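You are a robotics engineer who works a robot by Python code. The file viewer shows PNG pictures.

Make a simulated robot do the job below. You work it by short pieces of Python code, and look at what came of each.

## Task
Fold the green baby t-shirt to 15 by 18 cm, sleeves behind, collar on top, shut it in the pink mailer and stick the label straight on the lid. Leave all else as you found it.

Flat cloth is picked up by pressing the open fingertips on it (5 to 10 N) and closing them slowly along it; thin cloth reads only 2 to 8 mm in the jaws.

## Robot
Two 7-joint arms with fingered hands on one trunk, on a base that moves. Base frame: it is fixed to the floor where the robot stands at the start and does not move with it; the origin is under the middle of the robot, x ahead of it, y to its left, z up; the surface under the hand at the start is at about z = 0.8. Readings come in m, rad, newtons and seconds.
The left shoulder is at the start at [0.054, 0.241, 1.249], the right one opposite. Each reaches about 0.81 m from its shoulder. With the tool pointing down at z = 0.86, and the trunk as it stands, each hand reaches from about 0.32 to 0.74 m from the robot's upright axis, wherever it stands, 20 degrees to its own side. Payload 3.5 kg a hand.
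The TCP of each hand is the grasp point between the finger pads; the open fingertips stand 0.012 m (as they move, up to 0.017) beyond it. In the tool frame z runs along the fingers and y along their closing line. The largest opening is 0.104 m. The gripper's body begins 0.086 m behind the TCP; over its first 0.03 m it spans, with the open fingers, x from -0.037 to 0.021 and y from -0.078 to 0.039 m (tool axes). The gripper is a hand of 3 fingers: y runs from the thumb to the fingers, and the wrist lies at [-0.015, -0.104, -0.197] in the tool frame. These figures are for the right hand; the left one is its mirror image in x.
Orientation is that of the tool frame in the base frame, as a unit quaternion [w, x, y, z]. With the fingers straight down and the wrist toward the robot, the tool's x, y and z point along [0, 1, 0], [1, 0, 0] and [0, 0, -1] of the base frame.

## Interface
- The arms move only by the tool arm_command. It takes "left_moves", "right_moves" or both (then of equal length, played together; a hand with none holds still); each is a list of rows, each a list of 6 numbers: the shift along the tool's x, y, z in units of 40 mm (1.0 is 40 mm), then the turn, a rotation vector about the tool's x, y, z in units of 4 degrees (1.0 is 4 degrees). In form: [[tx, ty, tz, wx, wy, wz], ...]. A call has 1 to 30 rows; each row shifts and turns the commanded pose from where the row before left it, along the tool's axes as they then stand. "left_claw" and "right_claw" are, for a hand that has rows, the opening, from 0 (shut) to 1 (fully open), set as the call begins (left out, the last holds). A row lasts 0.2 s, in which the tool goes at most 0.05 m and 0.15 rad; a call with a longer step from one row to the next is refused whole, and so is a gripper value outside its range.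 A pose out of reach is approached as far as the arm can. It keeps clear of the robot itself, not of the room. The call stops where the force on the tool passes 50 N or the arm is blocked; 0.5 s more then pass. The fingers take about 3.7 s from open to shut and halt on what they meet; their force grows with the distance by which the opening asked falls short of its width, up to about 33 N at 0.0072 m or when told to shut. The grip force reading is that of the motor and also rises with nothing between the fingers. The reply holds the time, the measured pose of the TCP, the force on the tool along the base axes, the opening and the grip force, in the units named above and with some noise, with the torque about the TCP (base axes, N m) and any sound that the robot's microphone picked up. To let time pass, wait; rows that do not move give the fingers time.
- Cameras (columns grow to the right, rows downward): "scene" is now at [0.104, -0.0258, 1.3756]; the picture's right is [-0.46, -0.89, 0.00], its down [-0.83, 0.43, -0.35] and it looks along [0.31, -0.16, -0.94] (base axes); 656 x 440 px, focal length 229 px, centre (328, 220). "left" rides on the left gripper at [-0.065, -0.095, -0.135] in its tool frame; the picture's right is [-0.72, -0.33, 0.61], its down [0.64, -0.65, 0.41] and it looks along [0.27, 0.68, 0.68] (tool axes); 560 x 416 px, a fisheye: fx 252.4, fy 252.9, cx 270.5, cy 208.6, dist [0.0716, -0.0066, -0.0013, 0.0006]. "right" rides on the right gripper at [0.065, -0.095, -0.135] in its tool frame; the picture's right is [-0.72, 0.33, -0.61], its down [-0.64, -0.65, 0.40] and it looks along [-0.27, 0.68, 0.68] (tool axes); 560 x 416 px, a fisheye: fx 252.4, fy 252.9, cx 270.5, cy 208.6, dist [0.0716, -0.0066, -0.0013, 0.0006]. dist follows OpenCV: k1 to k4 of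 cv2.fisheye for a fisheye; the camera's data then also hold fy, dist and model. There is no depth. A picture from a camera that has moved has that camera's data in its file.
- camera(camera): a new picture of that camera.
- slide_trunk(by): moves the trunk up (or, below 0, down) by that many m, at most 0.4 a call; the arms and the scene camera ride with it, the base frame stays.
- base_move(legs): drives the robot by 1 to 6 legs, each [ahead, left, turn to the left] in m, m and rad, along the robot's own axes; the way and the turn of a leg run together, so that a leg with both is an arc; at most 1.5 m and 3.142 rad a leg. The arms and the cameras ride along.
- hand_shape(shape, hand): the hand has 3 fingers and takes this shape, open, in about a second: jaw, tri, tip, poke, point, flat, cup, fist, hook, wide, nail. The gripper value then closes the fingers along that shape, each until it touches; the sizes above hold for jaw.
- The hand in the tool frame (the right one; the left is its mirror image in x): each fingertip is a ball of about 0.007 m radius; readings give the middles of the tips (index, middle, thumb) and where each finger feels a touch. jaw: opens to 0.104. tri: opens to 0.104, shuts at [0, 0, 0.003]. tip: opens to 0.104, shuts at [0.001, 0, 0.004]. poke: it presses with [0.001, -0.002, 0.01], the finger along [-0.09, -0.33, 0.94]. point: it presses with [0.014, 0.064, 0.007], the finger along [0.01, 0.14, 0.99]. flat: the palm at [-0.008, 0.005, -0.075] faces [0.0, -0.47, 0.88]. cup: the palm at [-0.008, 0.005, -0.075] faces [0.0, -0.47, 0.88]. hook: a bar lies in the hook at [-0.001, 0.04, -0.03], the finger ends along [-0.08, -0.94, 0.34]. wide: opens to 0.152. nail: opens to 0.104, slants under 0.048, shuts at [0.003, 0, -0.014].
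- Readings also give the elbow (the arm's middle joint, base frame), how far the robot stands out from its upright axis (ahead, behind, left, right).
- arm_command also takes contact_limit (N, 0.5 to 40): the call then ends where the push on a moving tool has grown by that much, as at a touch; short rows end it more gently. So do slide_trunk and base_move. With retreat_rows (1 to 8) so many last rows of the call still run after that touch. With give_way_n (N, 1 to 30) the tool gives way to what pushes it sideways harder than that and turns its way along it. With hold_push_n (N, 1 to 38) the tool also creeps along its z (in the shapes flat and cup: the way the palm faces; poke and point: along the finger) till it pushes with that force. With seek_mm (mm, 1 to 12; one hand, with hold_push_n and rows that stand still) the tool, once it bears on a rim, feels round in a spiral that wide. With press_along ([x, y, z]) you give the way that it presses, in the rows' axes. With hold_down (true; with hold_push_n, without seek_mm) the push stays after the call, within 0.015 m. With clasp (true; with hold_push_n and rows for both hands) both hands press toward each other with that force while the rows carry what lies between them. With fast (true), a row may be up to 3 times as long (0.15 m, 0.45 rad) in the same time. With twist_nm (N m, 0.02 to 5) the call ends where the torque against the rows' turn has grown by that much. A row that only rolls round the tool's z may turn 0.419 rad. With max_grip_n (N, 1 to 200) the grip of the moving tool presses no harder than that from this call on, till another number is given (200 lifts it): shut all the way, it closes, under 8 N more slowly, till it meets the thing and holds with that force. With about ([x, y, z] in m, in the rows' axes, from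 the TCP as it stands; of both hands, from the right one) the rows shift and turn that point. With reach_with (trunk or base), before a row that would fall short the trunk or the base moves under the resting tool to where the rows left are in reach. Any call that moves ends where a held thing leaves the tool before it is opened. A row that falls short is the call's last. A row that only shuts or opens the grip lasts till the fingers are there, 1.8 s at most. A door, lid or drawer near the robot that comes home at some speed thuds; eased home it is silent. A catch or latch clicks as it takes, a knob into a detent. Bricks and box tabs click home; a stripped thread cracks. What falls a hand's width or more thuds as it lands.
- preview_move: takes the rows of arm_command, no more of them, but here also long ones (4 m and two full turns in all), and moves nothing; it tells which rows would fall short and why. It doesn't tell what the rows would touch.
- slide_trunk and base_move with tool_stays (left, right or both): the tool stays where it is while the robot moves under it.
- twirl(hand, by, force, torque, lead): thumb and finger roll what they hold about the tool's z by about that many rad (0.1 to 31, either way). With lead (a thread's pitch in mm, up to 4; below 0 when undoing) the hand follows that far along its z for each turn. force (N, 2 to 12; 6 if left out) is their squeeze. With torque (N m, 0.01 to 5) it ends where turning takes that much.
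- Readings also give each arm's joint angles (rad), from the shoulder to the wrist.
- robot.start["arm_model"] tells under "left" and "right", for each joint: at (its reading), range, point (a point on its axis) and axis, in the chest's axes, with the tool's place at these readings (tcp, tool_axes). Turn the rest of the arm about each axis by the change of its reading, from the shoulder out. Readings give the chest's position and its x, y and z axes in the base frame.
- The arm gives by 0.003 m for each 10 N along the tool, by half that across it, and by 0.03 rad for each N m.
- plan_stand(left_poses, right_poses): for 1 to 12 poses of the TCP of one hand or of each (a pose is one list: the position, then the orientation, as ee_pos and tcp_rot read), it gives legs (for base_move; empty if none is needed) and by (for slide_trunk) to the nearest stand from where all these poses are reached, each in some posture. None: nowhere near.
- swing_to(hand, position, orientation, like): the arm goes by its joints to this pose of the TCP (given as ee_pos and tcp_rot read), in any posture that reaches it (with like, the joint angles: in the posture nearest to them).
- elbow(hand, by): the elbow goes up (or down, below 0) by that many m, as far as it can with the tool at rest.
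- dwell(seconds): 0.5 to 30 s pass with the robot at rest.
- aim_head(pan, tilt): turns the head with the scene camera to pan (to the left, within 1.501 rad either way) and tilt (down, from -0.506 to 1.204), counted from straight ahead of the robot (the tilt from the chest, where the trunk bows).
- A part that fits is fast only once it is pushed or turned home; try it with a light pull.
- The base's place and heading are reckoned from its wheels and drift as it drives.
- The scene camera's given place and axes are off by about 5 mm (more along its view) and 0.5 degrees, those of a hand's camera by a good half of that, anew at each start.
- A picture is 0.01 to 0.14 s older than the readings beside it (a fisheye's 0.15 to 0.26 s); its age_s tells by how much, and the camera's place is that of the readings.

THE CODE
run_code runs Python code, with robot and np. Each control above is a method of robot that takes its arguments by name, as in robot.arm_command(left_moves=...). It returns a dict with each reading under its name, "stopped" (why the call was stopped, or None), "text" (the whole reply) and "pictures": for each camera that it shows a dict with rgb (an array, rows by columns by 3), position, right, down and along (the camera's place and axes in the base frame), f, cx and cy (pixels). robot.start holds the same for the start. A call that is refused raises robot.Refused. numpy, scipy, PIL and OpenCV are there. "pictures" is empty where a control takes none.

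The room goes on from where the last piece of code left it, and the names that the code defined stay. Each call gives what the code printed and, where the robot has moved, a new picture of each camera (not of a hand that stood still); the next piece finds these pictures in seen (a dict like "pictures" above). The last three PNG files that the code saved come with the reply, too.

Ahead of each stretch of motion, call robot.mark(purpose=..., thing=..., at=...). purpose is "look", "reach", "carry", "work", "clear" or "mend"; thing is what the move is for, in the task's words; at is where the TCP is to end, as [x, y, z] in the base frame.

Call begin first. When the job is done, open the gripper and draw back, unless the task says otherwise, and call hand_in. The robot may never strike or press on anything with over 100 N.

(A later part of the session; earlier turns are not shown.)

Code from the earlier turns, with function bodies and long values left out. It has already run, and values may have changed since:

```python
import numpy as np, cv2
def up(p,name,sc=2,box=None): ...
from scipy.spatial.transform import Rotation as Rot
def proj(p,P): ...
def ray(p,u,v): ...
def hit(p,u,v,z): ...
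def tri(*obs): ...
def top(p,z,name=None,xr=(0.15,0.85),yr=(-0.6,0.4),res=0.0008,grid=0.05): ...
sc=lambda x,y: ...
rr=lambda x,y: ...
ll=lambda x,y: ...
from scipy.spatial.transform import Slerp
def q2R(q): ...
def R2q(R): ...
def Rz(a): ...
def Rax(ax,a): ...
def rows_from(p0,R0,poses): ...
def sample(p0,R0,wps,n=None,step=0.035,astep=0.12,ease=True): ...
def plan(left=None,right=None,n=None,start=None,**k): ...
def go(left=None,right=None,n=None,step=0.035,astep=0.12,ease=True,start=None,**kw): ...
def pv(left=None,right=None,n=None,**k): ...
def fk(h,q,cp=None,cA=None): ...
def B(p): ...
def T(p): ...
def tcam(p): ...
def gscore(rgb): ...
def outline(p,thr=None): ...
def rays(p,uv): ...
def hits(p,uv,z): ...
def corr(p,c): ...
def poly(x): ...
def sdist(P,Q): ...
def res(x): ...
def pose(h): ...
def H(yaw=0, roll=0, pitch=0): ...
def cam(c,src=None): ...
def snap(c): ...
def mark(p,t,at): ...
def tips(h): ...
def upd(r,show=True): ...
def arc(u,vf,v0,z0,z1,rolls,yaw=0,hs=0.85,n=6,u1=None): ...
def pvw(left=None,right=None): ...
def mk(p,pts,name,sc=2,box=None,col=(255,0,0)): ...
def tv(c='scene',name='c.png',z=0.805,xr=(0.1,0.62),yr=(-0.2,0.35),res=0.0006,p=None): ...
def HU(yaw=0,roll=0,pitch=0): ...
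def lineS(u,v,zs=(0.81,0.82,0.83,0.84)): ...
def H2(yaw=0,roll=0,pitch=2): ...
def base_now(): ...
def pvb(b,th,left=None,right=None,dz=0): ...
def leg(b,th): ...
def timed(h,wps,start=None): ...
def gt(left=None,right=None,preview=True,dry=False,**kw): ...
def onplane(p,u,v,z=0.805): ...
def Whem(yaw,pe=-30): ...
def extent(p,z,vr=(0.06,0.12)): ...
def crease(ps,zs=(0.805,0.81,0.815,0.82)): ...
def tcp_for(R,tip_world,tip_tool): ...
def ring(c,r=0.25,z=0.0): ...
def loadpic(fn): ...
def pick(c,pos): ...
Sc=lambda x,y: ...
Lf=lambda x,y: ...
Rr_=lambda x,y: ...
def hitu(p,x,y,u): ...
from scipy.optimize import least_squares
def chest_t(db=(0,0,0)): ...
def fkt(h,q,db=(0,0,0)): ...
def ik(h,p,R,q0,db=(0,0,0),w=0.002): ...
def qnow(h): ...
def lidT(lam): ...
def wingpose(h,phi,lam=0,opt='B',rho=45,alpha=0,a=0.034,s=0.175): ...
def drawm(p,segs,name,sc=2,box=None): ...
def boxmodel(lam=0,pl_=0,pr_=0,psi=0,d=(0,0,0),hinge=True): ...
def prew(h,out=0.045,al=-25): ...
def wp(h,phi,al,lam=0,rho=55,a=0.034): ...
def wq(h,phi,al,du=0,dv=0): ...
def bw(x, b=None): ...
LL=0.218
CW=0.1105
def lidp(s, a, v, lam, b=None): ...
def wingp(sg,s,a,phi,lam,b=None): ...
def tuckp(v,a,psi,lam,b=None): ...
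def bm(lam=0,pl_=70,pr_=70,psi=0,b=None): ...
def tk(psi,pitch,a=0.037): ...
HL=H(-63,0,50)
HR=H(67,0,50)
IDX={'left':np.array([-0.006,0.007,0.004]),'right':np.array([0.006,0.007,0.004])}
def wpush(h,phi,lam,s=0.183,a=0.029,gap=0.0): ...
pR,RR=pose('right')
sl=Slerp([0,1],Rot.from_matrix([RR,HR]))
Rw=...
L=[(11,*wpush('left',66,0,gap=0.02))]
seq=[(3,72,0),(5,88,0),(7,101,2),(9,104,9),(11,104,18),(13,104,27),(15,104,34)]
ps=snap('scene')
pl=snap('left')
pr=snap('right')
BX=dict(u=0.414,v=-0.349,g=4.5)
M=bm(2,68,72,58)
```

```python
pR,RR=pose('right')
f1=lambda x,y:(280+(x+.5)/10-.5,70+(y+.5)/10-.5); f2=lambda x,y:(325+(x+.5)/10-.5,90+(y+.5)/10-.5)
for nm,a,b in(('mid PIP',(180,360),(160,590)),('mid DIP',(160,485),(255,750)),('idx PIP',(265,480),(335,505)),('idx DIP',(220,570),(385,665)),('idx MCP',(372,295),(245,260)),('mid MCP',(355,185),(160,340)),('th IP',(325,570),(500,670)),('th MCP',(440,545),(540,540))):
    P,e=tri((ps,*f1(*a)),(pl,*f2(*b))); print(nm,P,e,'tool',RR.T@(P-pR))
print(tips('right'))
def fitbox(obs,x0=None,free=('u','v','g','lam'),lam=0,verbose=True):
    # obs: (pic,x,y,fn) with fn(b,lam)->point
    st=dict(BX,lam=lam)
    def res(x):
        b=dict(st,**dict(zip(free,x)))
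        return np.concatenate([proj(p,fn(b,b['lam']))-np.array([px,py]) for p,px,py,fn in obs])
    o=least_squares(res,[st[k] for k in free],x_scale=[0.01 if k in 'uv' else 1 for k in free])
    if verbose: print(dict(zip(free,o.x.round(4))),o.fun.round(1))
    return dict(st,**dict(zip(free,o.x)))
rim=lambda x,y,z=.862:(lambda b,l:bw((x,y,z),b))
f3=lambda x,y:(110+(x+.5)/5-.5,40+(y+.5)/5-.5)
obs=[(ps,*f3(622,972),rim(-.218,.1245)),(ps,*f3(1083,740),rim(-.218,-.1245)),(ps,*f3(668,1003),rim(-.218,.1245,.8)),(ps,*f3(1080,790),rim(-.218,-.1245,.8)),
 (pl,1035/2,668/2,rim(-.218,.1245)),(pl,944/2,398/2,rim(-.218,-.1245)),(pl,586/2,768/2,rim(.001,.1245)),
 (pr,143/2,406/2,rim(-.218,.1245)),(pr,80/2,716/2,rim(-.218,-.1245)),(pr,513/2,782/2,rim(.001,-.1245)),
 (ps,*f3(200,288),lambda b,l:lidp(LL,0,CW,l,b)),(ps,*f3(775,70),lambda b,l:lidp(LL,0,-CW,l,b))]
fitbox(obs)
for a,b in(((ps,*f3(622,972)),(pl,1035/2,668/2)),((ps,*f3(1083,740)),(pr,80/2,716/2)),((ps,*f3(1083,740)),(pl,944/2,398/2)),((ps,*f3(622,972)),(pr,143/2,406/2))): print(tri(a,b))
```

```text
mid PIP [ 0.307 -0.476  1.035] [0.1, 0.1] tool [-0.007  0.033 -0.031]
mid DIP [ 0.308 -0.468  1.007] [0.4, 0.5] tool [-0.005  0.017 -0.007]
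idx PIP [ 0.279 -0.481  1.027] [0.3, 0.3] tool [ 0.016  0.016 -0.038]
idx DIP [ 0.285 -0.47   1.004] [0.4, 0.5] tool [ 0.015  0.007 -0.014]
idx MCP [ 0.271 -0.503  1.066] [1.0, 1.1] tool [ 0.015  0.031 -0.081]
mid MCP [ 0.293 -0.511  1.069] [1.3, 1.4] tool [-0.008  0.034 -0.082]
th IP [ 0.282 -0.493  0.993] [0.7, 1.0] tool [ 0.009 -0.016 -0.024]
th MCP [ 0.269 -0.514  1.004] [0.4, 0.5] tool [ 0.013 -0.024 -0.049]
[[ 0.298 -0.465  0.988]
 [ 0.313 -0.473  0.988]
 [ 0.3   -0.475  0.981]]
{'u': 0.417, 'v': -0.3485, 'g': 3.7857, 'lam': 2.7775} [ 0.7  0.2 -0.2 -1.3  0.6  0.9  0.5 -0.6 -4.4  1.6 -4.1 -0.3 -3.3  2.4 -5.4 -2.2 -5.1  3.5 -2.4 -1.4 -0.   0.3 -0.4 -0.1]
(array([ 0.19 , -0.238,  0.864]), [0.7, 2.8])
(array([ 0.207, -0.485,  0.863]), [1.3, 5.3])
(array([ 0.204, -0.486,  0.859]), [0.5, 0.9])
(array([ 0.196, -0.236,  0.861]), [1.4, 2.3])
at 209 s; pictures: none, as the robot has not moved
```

```python
BX=dict(u=0.416,v=-0.3485,g=3.5)
def wpin(h,phi,lam,rho=38,dl=None,s=0.174,a=0.035,b=None):
    sg=1 if h=='left' else -1; dl=phi if dl is None else dl
    p=wingp(sg,s,a,phi,lam,b); o=wingp(sg,s,0,dl,lam,b)
    w=wingp(sg,s,1,dl,lam,b)-o; n=wingp(sg,s,1,dl+90,lam,b)-o; e=wingp(sg,s+1,0,dl,lam,b)-o
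    z=-np.cos(np.radians(rho))*e-np.sin(np.radians(rho))*w
    return p,np.stack([np.cross(n,z),n,z],1)
for h in('right','left'):
    q=qnow(h);print(h)
    for phi,lam,rho in [(72,3,42),(96,10,40),(96,25,37),(96,45,33),(96,55,31),(94,62,30)]:
        p,R=wpin(h,phi,lam,rho,dl=min(phi,88)); q,e=ik(h,p,R,q); pts=fkt(h,q)[2]
        cp=p+R@np.array([0.065 if h=='right' else -0.065,-0.095,-0.135])
        tt=R.T@(tuckp(0.1 if h=='left' else -0.1,0.052,58,lam)-p); fr=R.T@(bw((-0.218,0.1 if h=='left' else -0.1,0.862))-p)
        print('   ',lam,p,'err %.3f'%e,q.round(2),'el',pts[3].round(2),'wr',pts[6].round(2),'cam',cp.round(3),'tucktip',tt,'rim',fr)
W=[(72,3,42),(96,10,40),(96,25,37),(96,45,33),(96,55,31),(94,62,30)]
r=pvw(left=[wpin('left',f,l,ro,dl=min(f,88)) for f,l,ro in W],right=[wpin('right',f,l,ro,dl=min(f,88)) for f,l,ro in W])
```

```text
right
    3 [ 0.381 -0.472  1.03 ] err 0.000 [ 0.99  0.83 -0.88  1.81 -1.55  0.93  1.6 ] el [ 0.09 -0.79  1.13] wr [ 0.32 -0.57  1.15] cam [ 0.284 -0.612  1.081] tucktip [-0.045  0.024 -0.056] rim [0.231 0.077 0.005]
    10 [ 0.358 -0.459  1.023] err 0.000 [ 0.73  0.79 -0.75  2.11 -2.18  0.89  2.15] el [ 0.05 -0.78  1.08] wr [ 0.26 -0.54  1.13] cam [ 0.223 -0.567  1.061] tucktip [-0.039  0.007 -0.061] rim [ 0.222  0.013 -0.014]
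    25 [ 0.318 -0.462  1.001] err 0.000 [ 0.4   0.85 -0.67  2.28 -2.52  0.68  2.15] el [-0.01 -0.79  1.05] wr [ 0.2  -0.54  1.09] cam [ 0.177 -0.57   1.008] tucktip [-0.036  0.007 -0.063] rim [ 0.175  0.012 -0.034]
    45 [ 0.275 -0.464  0.956] err 0.000 [-0.08  0.74 -0.52  2.24 -2.81  0.27  1.87] el [-0.11 -0.77  1.02] wr [ 0.13 -0.55  1.  ] cam [ 0.138 -0.572  0.923] tucktip [-0.031  0.007 -0.065] rim [ 0.107  0.011 -0.049]
    55 [ 0.26  -0.465  0.929] err 0.000 [-0.18  0.69 -0.53  2.11 -2.81 -0.01  1.66] el [-0.14 -0.76  1.01] wr [ 0.11 -0.55  0.96] cam [ 0.129 -0.573  0.877] tucktip [-0.029  0.007 -0.066] rim [ 0.071  0.01  -0.051]
    62 [ 0.253 -0.467  0.909] err 0.000 [-0.19  0.67 -0.59  1.98 -2.81 -0.23  1.55] el [-0.14 -0.75  1.01] wr [ 0.11 -0.55  0.92] cam [ 0.128 -0.574  0.842] tucktip [-0.028  0.008 -0.066] rim [ 0.045  0.01  -0.049]
left
    3 [ 0.366 -0.23   1.03 ] err 0.000 [ 0.73  0.62 -0.56  1.97  1.19 -1.15 -1.29] el [0.08 0.06 1.06] wr [ 0.29 -0.14  1.15] cam [ 0.253 -0.103  1.081] tucktip [ 0.045  0.024 -0.056] rim [-0.231  0.077  0.005]
    10 [ 0.345 -0.246  1.023] err 0.000 [ 0.53  0.5  -0.54  2.21  0.64 -1.18 -0.95] el [0.04 0.03 1.02] wr [ 0.24 -0.18  1.13] cam [ 0.197 -0.155  1.061] tucktip [ 0.039  0.007 -0.061] rim [-0.222  0.013 -0.014]
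    25 [ 0.305 -0.248  1.001] err 0.000 [ 0.24  0.53 -0.57  2.36  0.33 -0.95 -1.01] el [-0.03  0.04  0.99] wr [ 0.17 -0.18  1.09] cam [ 0.152 -0.158  1.008] tucktip [ 0.036  0.007 -0.063] rim [-0.175  0.012 -0.034]
    45 [ 0.262 -0.251  0.956] err 0.000 [-0.16  0.48 -0.56  2.29 -0.05 -0.43 -1.17] el [-0.14  0.03  0.98] wr [ 0.11 -0.19  1.  ] cam [ 0.113 -0.16   0.923] tucktip [ 0.031  0.007 -0.065] rim [-0.107  0.011 -0.049]
    55 [ 0.247 -0.252  0.929] err 0.000 [-0.29  0.4  -0.52  2.14 -0.17 -0.11 -1.25] el [-0.18  0.01  0.98] wr [ 0.09 -0.19  0.96] cam [ 0.104 -0.161  0.877] tucktip [ 0.029  0.007 -0.066] rim [-0.071  0.01  -0.051]
    62 [ 0.24  -0.251  0.909] err 0.000 [-0.34  0.34 -0.48  2.   -0.22  0.12 -1.33] el [-0.19 -0.01  0.98] wr [ 0.08 -0.19  0.92] cam [ 0.103 -0.16   0.842] tucktip [ 0.028  0.008 -0.066] rim [-0.045  0.01  -0.049]
every row is in reach
left fingertips at the last pose, as now bent (base frame): [[0.2, -0.29, 0.902], [0.198, -0.289, 0.92], [0.199, -0.28, 0.91]]
right fingertips at the last pose, as now bent (base frame): [[0.178, -0.501, 0.903], [0.177, -0.501, 0.92], [0.176, -0.511, 0.91]]
at 209 s; pictures: scene
```

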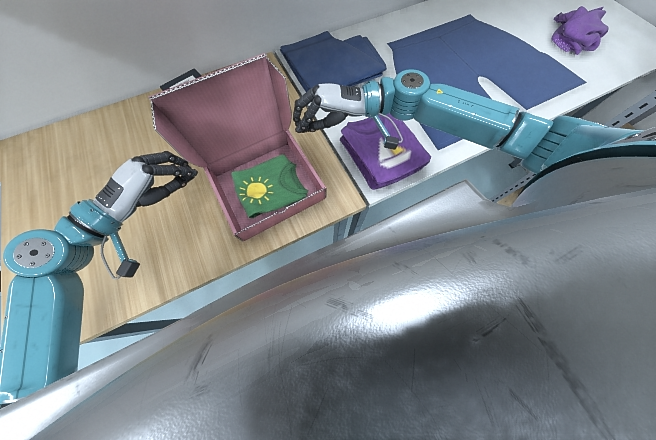

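```python
print(qnow('right'),qnow('left'))
mark('mend','pink mailer',wpin('right',72,2.5,36)[0])
def pre(h,phi):
    p,R=wpin(h,phi,2.5,36,dl=78); w=wingp(1 if h=='left' else -1,0,1,phi,2.5)-wingp(1 if h=='left' else -1,0,0,phi,2.5)
    return p+0.04*w+[0,0,0.008],R
r=gt(left=[(9,*pre('left',68))],right=[(9,*pre('right',72))],left_claw=0.3,right_claw=0.3)
ps=snap('scene'); pl=snap('left'); pr=snap('right')
M=bm(2.5,68,72,58);drawm(pl,M,'b.png',2);drawm(pr,M,'c.png',2)
print(tips('left'),tips('right'))
```

```text
[ 0.4    0.916 -0.632  1.819 -0.681  0.592  1.56 ] [ 0.143  0.604 -0.243  1.936  1.864 -0.737 -1.19 ]
t 211.5 stopped None
  left [ 0.331 -0.215  1.037] z [ 0.61 -0.08 -0.78] y [-0.14 -0.99 -0.01] F [-0.7 -0.5  0.3] w 0.0324 g 0.0 el [0.07  0.094 1.085]
  right [ 0.346 -0.488  1.037] z [ 0.6   0.16 -0.78] y [-0.26  0.96 -0.01] F [-0.2 -2.  -2.3] w 0.0313 g 0.1 el [ 0.071 -0.815  1.162]
[[ 0.325 -0.236  1.029]
 [ 0.339 -0.239  1.04 ]
 [ 0.336 -0.192  1.036]] [[ 0.338 -0.467  1.03 ]
 [ 0.35  -0.462  1.041]
 [ 0.354 -0.511  1.035]]
at 212 s; pictures: scene, right, left, b.png, c.png
```

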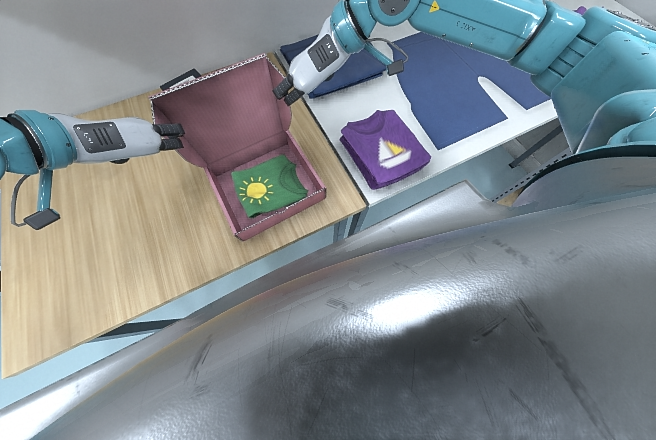

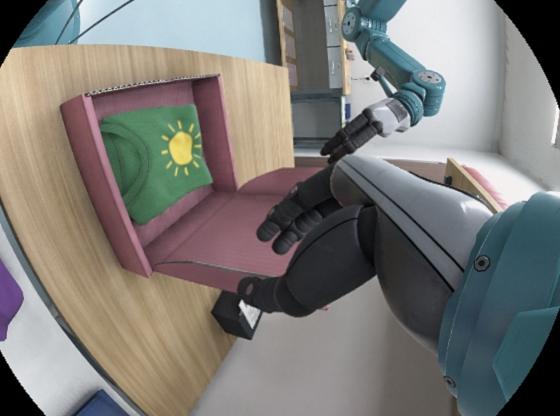

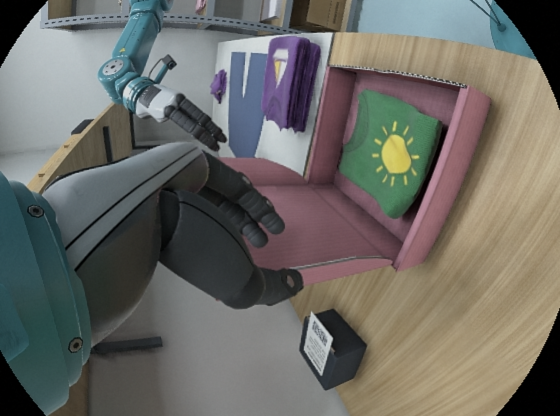

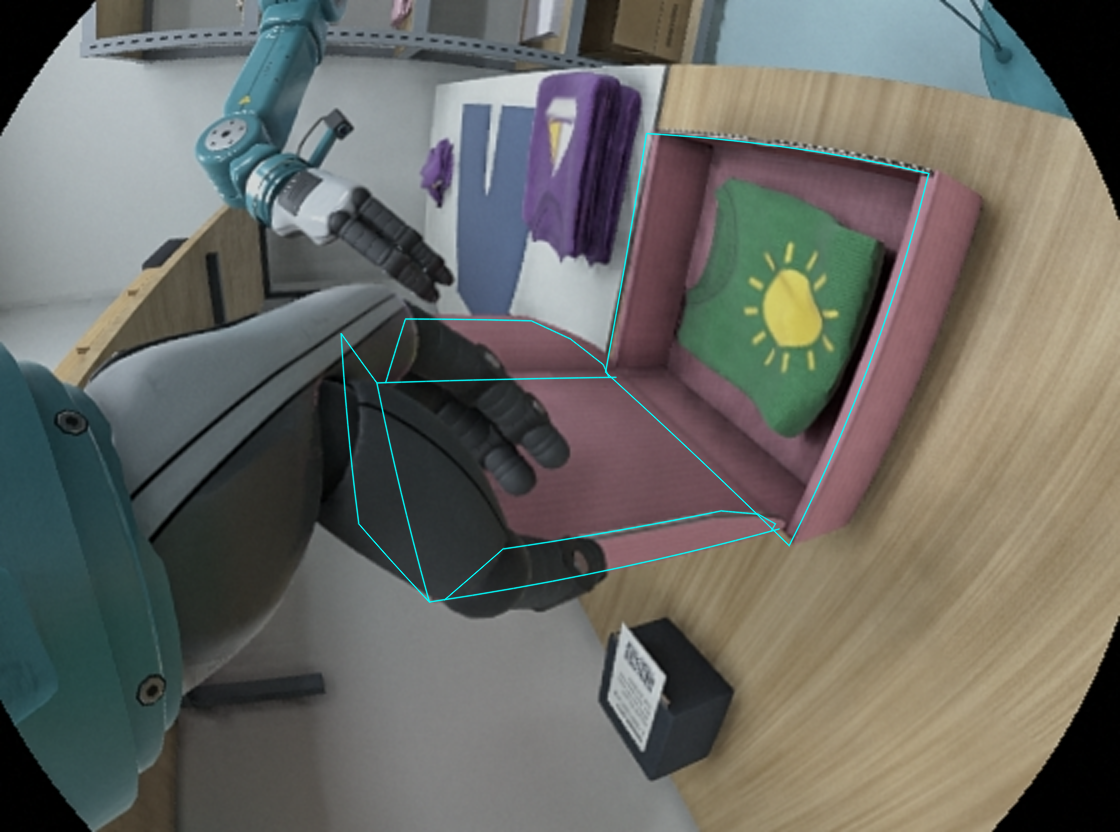

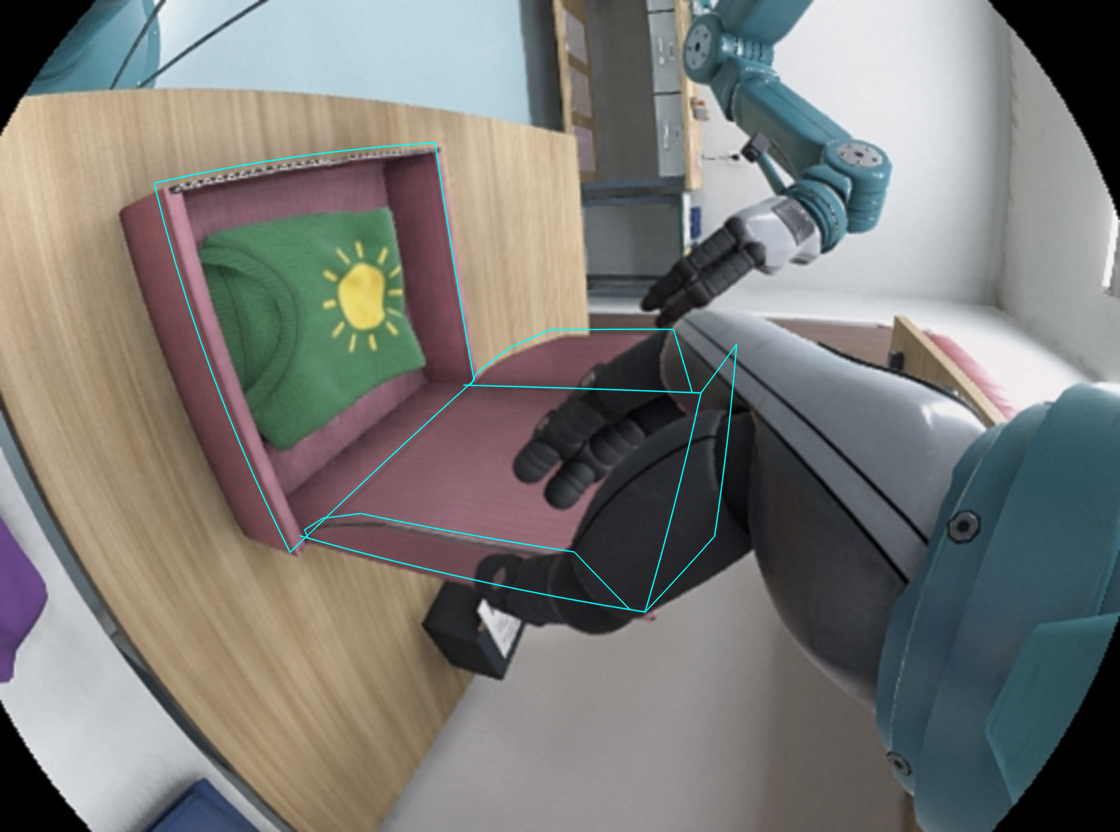

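```python
mark('reach','pink mailer',wpin('right',72,2.5,36)[0])
r=gt(left=[(4,*wpin('left',69,2.5,36,dl=78,a=0.033))],right=[(4,*wpin('right',72,2.5,36,dl=78,a=0.033))],left_claw=0.2,right_claw=0.2)
r=gt(left=[(4,None,None)],right=[(4,None,None)],left_claw=0,right_claw=0,max_grip_n=11)
if all(sum(t is not None for t in r.get(h+'_touch',[]))>=2 for h in('left','right')):
    mark('work','pink mailer',wpin('right',99,60,35,dl=91,a=0.033)[0])
    seq=[(2,86,4,85),(4,99,9,91),(6,100,17,91),(8,100,26,91),(10,100,35,91)]
    r=gt(left=[(k,*wpin('left',f,l,35.5,dl=d,a=0.033)) for k,f,l,d in seq],right=[(k,*wpin('right',f,l,35.5,dl=d,a=0.033)) for k,f,l,d in seq])
ps=snap('scene'); pl=snap('left'); pr=snap('right')
M=bm(35,97,97,58);drawm(ps,M,'a.png',5,(130,60,360,260));drawm(pl,M,'b.png',2);drawm(pr,M,'c.png',2)
```

```text
t 212.8 stopped None
  left [ 0.37  -0.228  1.031] z [ 0.61 -0.09 -0.78] y [-0.15 -0.99 -0.01] F [-1.3 -0.3  0.2] w 0.0221 g 0.0 el [0.093 0.069 1.083]
  right [ 0.384 -0.471  1.03 ] z [ 0.6   0.16 -0.78] y [-0.26  0.96 -0.01] F [ 0.  -2.1 -2.5] w 0.0216 g 0.0 el [ 0.1   -0.787  1.153]
t 214.9 stopped None
  left [ 0.369 -0.228  1.03 ] z [ 0.61 -0.08 -0.78] y [-0.15 -0.99 -0.01] F [-1.1  0.   0.5] w 0.0 g 10.9 el [0.093 0.069 1.083]
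  right [ 0.384 -0.471  1.03 ] z [ 0.6   0.16 -0.78] y [-0.26  0.96 -0.01] F [-0.1 -2.6 -2.2] w 0.0021 g 10.6 el [ 0.1   -0.787  1.153]
   left_mean force [-1.19, 0.16, 0.45]
   left_touch [[-0.005, 0.001, 0.0047], [0.0122, 0.003, 0.0049], [0.0, -0.0012, 0.0033]]
   right_mean force [-0.39, -2.39, -2.31]
   right_touch [[0.0052, 0.0003, 0.0047], [-0.0113, 0.0008, 0.0029], [0.0001, -0.003, 0.002]]
t 217.4 stopped None
  left [ 0.284 -0.251  0.984] z [ 0.94  0.06 -0.33] y [ 0.07 -1.    0.02] F [-1.2  1.9  4.2] w 0.0 g 10.6 el [-0.058  0.068  1.001]
  right [ 0.296 -0.461  0.983] z [ 0.94  0.05 -0.33] y [-0.05  1.    0.02] F [-0.4 -6.6 -4. ] w 0.0003 g 10.9 el [-0.064 -0.784  1.031]
   left_touch [[-0.0054, 0.0017, 0.004], [0.0108, 0.0001, 0.0026], [0.0008, -0.0014, 0.0039]]
   right_touch [[0.0058, 0.0005, 0.0029], [-0.0096, -0.0021, 0.0025], [-0.0012, -0.0033, 0.0038]]
at 217 s; pictures: scene, right, left, a.png, b.png, c.png
```

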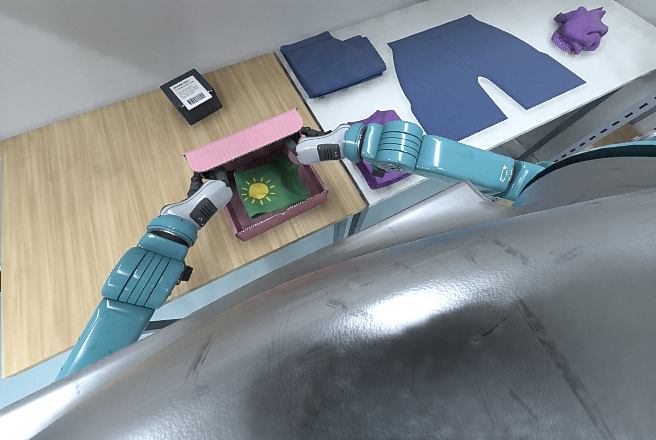

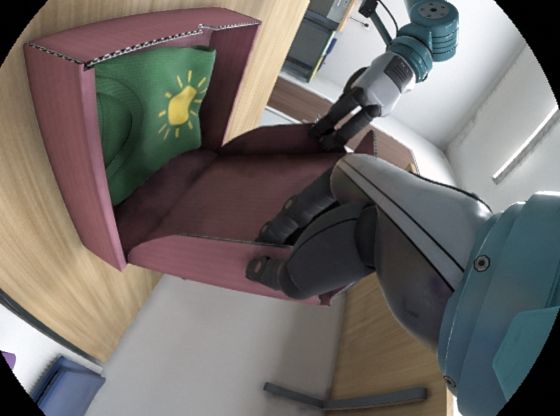

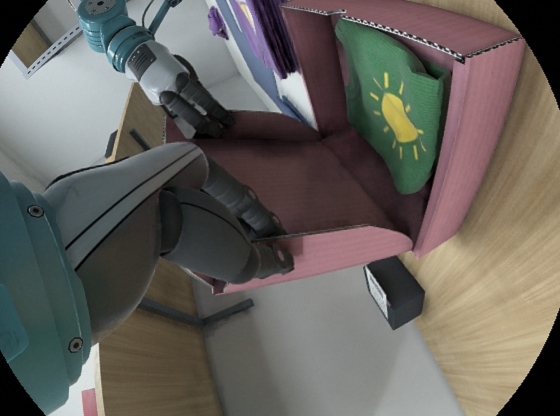

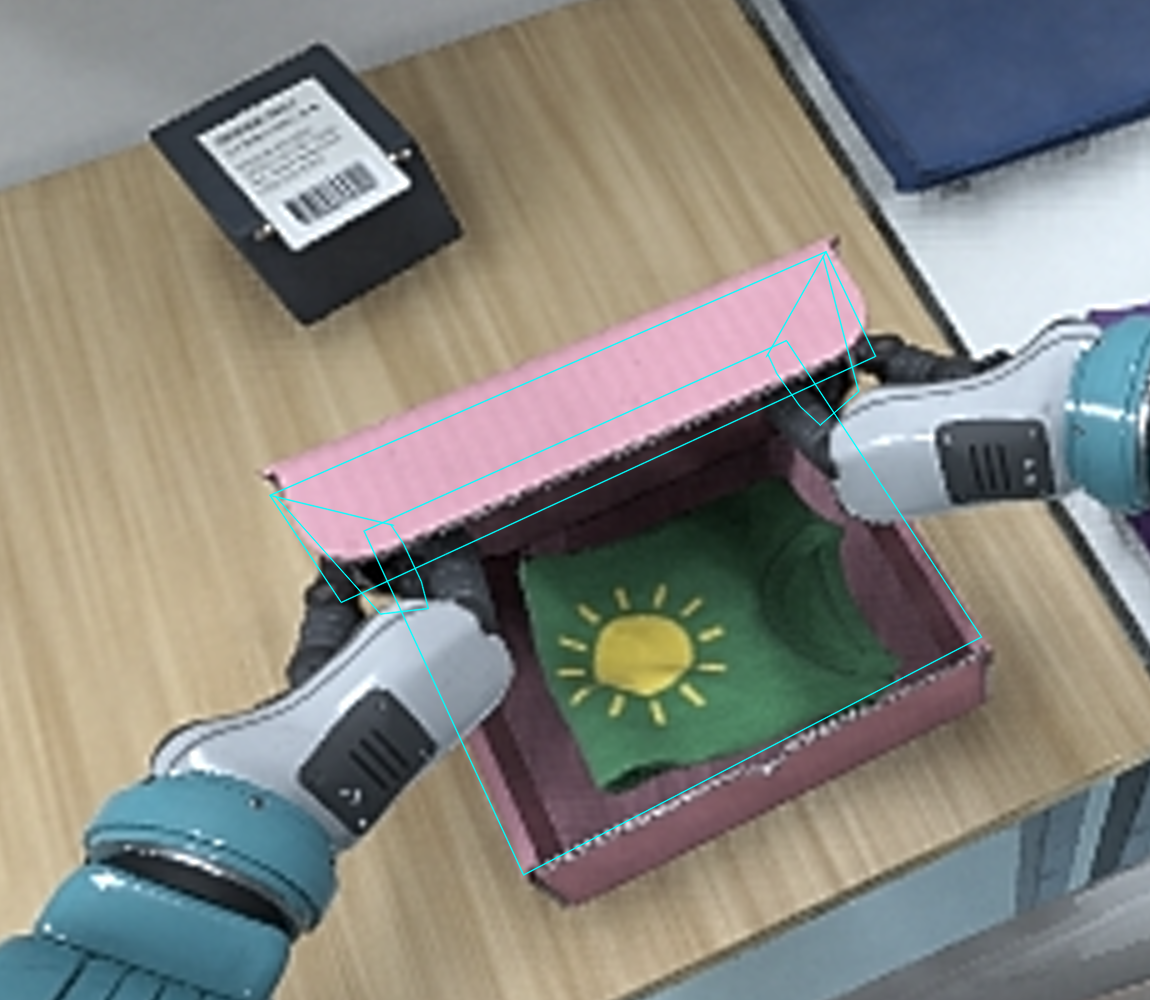

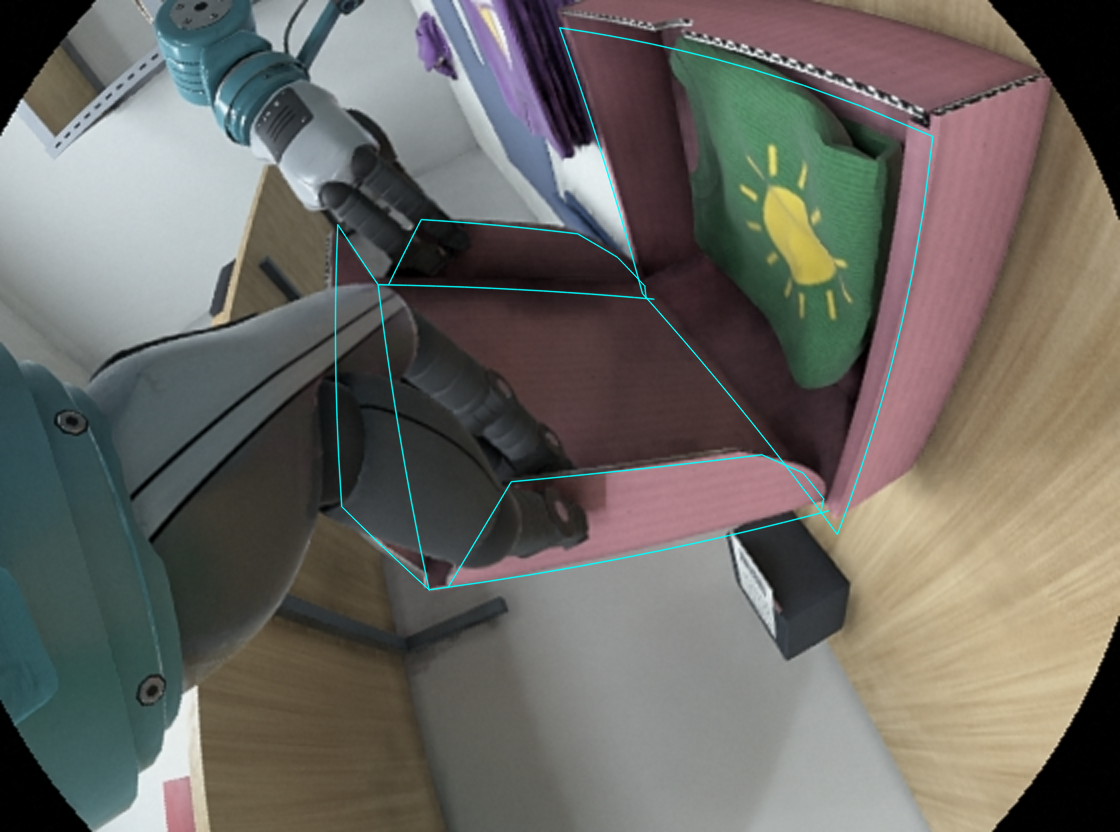

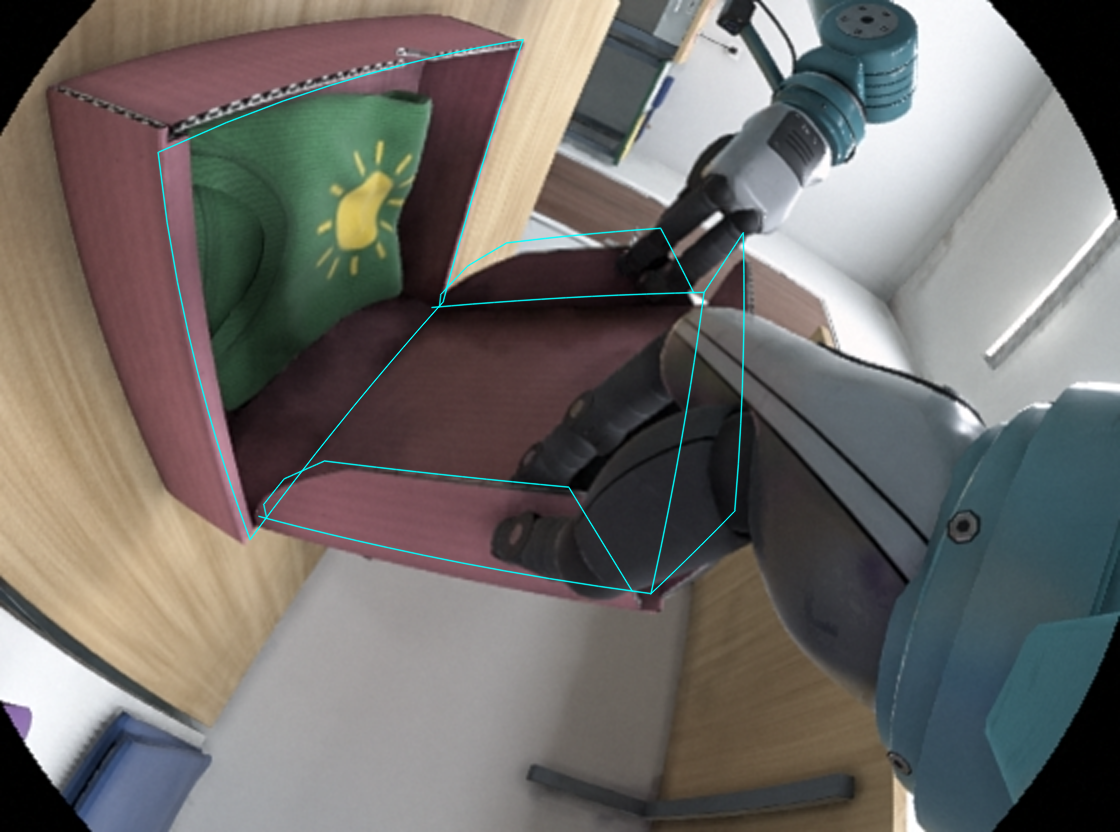

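```python
S10=dict(scene=ps,left=pl,right=pr)
seq=[(2,100,42,91),(4,100,49,91),(6,98,56,91),(8,96,62,90)]
r=gt(left=[(k,*wpin('left',f,l,34,dl=d,a=0.033)) for k,f,l,d in seq],right=[(k,*wpin('right',f,l,34,dl=d,a=0.033)) for k,f,l,d in seq],contact_limit=9)
ps=snap('scene'); pl=snap('left'); pr=snap('right')
M=bm(60,95,95,58);drawm(ps,M,'a.png',5,(130,60,360,260));up(pl,'b.png',2);up(pr,'c.png',2)
```

```text
t 221.3 stopped None
  left [ 0.241 -0.252  0.91 ] z [0.99 0.06 0.1 ] y [ 0.06 -1.   -0.01] F [0.8 1.7 4. ] w 0.0 g 11.2 el [-0.218 -0.067  0.975]
  right [ 0.254 -0.467  0.91 ] z [0.99 0.06 0.11] y [-0.06  1.   -0.  ] F [ 0.3 -6.9 -5.1] w 0.0008 g 11.3 el [-0.146 -0.743  1.   ]
   left_touch [[-0.0046, 0.0023, 0.0037], [0.0101, 0.0009, 0.0033], [0.0008, -0.0008, 0.003]]
   right_touch [[0.0066, 0.0005, 0.0029], [-0.0087, -0.002, 0.0017], [-0.0018, -0.0033, 0.0023]]
at 221 s; pictures: scene, right, left, a.png, b.png, c.png
```

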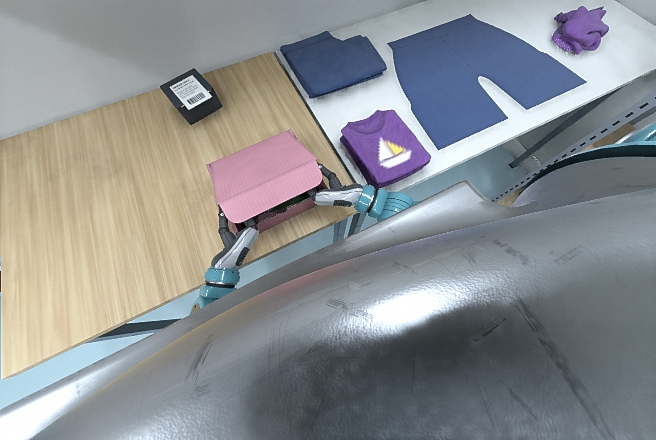

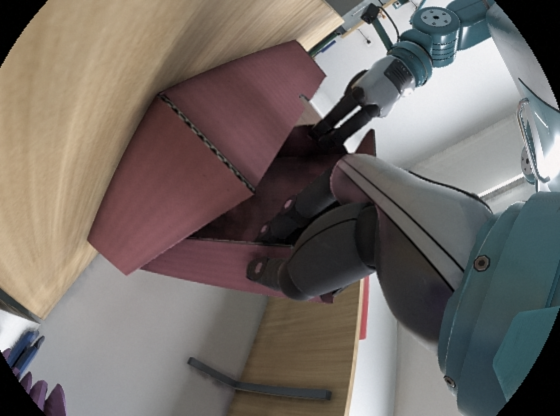

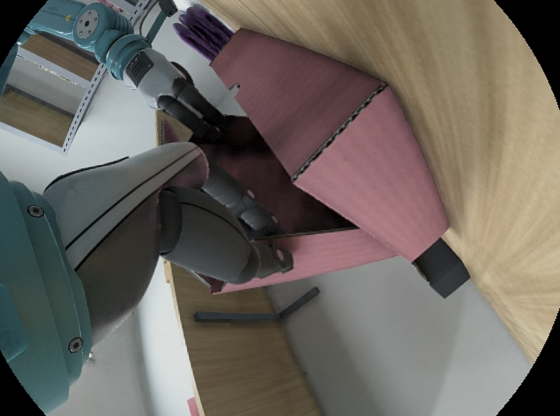

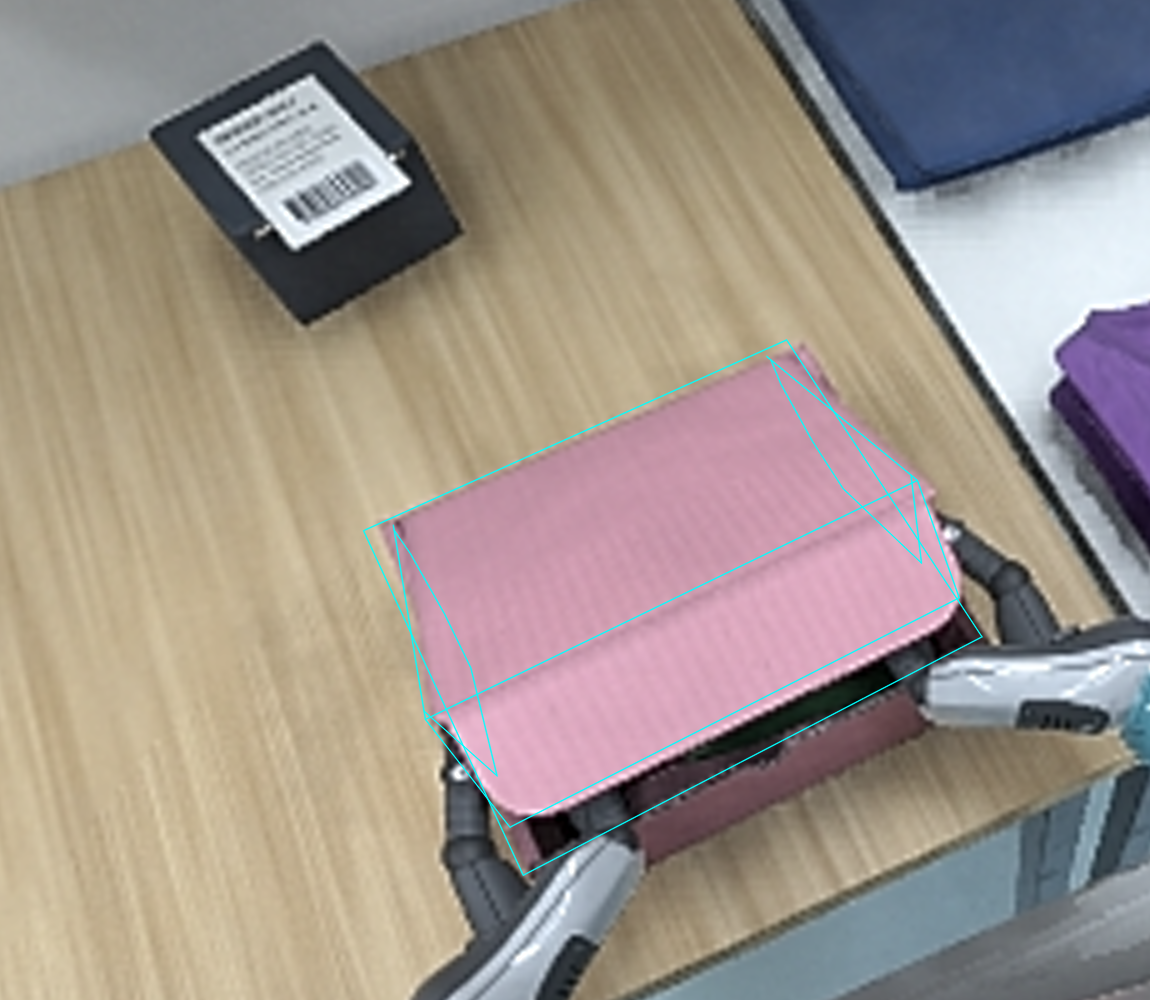

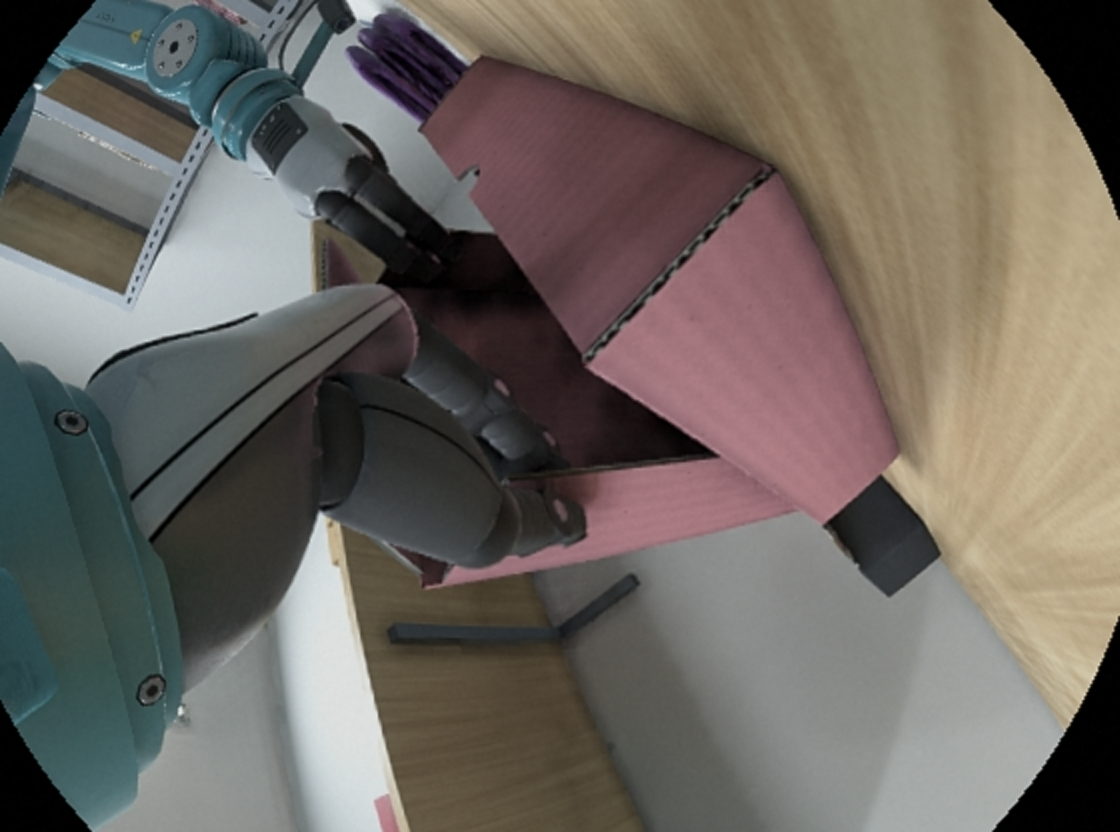

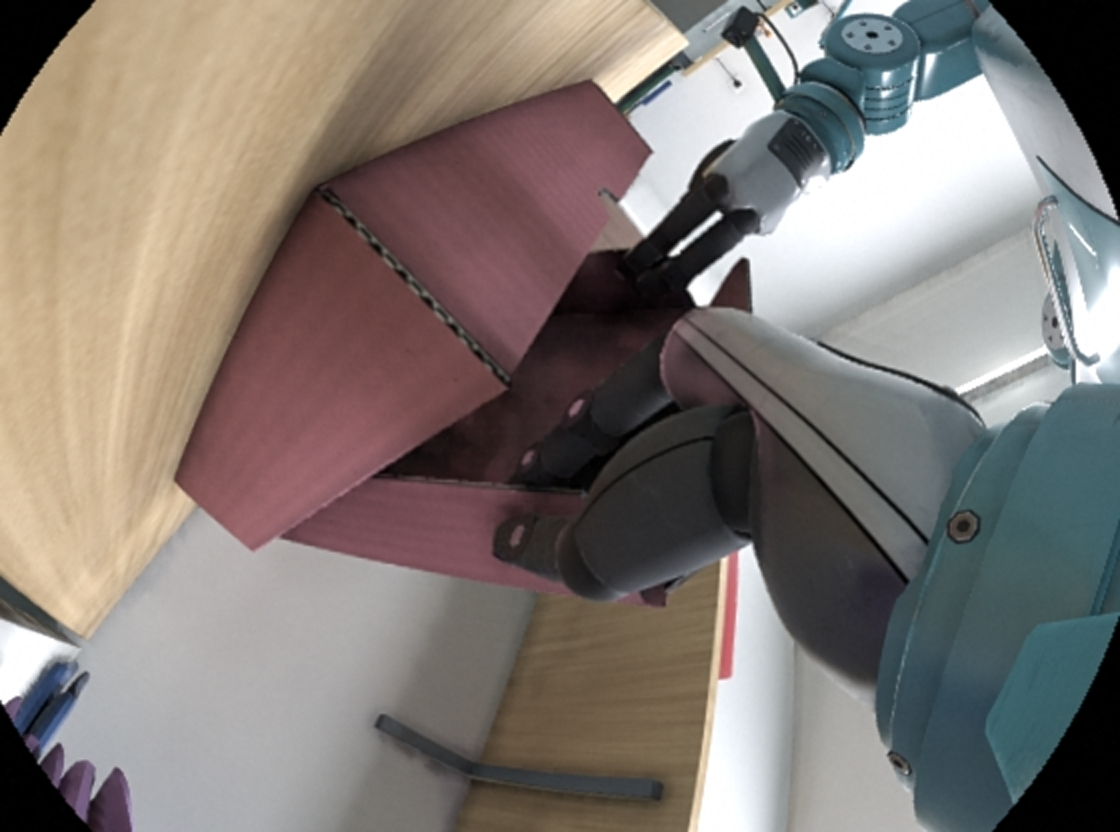

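```python
S11=dict(scene=ps,left=pl,right=pr)
f3=lambda x,y:(130+(x+.5)/5-.5,60+(y+.5)/5-.5)
obs=[(ps,*f3(378,527),rim(.001,.1245)),(ps,*f3(803,345),rim(.001,-.1245)),(ps,*f3(432,717),lambda b,l:lidp(LL,0,CW,l,b)),(ps,*f3(933,488),lambda b,l:lidp(LL,0,-CW,l,b)),
(pl,587/2,362/2,rim(-.218,.1245)),(pl,772/2,168/2,rim(-.218,.1245,.8)),(pl,420/2,127/2,rim(-.218,-.1245)),(pl,481/2,57/2,rim(-.218,-.1245,.8)),(pl,825/2,525/2,rim(.001,.1245)),(pl,899/2,457/2,rim(.001,.1245,.8)),
(pr,508/2,386/2,rim(-.218,-.1245)),(pr,320/2,188/2,rim(-.218,-.1245,.8)),(pr,652/2,152/2,rim(-.218,.1245)),(pr,590/2,81/2,rim(-.218,.1245,.8)),(pr,253/2,549/2,rim(.001,-.1245)),(pr,176/2,483/2,rim(.001,-.1245,.8))]
b=fitbox(obs,lam=60)
for a,c in(((pl,587/2,362/2),(pr,652/2,152/2)),((pl,420/2,127/2),(pr,508/2,386/2)),((pl,772/2,168/2),(pr,590/2,81/2)),((pl,481/2,57/2),(pr,320/2,188/2)),((pl,825/2,525/2),(ps,*f3(378,527))),((pr,253/2,549/2),(ps,*f3(803,345)))): print(tri(a,c))
BX=dict(u=b['u'],v=b['v'],g=b['g'])
def keeper(lam,rho=35,s=0.075,gapt=0.0,gapf=0.0,vt=0.022,vf=-0.008,zf=0.843):
    Pt=lidp(s,-(0.0085+gapt),vt,lam); Pf=bw((0.001+0.007+gapf,vf,zf))
    y=Pf-Pt; d=np.linalg.norm(y); y/=d
    z0=np.array([0,0,-1.]);z0-=y*(y@z0);z0/=np.linalg.norm(z0); x0=np.cross(y,z0)
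    z=np.cos(np.radians(rho))*z0-np.sin(np.radians(rho))*x0
    R=np.stack([np.cross(y,z),y,z],1)
    return (Pt+Pf)/2-R@np.array([0,0,0.003]),R,d
q=qnow('left')
for lam in (60,75,90):
    p,R,d=keeper(lam); q,e=ik('left',p,R,q); print(lam,p,R[:,1],R[:,2],'d',round(d,4),'err',round(e,4),q.round(2),fkt('left',q)[2][[3,6]].round(2), 'cam',p+R@[-0.065,-0.095,-0.135])
print(np.degrees(Rot.from_matrix(pose('left')[1].T@keeper(60)[1]).magnitude()))
```

```text
{'u': 0.4137, 'v': -0.3565, 'g': 2.2863, 'lam': 60.1994} [-0.1 -0.6 -0.  -0.9  0.7 -0.1 -0.4 -0.3 -8.3 12.4 -2.9  6.5 -3.4  6.3 -2.2  1.6 -4.7  1.8 -0.2 -1.   3.5  6.3 -3.9 -1.7  3.1  0.2  2.5 -3.8  0.5 -0.1 -3.8 -4.8]
(array([ 0.193, -0.245,  0.858]), [3.2, 1.3])
(array([ 0.199, -0.491,  0.856]), [2.0, 6.0])
(array([ 0.194, -0.244,  0.799]), [7.6, 2.8])
(array([ 0.202, -0.487,  0.799]), [1.7, 4.8])
(array([ 0.412, -0.231,  0.857]), [0.1, 0.1])
(array([ 0.418, -0.481,  0.861]), [0.9, 0.4])
60 [ 0.389 -0.349  0.875] [ 0.728 -0.284 -0.624] [-0.685 -0.349 -0.64 ] d 0.0959 err 0.0055 [ 1.23 -0.28  0.46  0.21 -0.06 -1.35  0.1 ] [[ 0.18 -0.17  1.15]
 [ 0.43 -0.26  1.01]] cam [ 0.415 -0.334  1.05 ]
75 [ 0.384 -0.349  0.867] [ 0.844 -0.286 -0.453] [-0.536 -0.424 -0.73 ] d 0.094 err 0.0001 [ 0.87 -0.35  0.24  0.87  0.11 -1.5   0.05] [[ 0.12 -0.2   1.07]
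 [ 0.41 -0.25  1.  ]] cam [ 0.375 -0.321  1.041]
90 [ 0.381 -0.349  0.857] [ 0.921 -0.292 -0.257] [-0.374 -0.483 -0.792] d 0.0913 err 0.0 [ 0.66 -0.35  0.16  1.15  0.22 -1.4  -0.03] [[ 0.08 -0.2   1.03]
 [ 0.37 -0.24  0.99]] cam [ 0.337 -0.31   1.024]
160.89782572690672
at 221 s; pictures: none, as the robot has not moved
```

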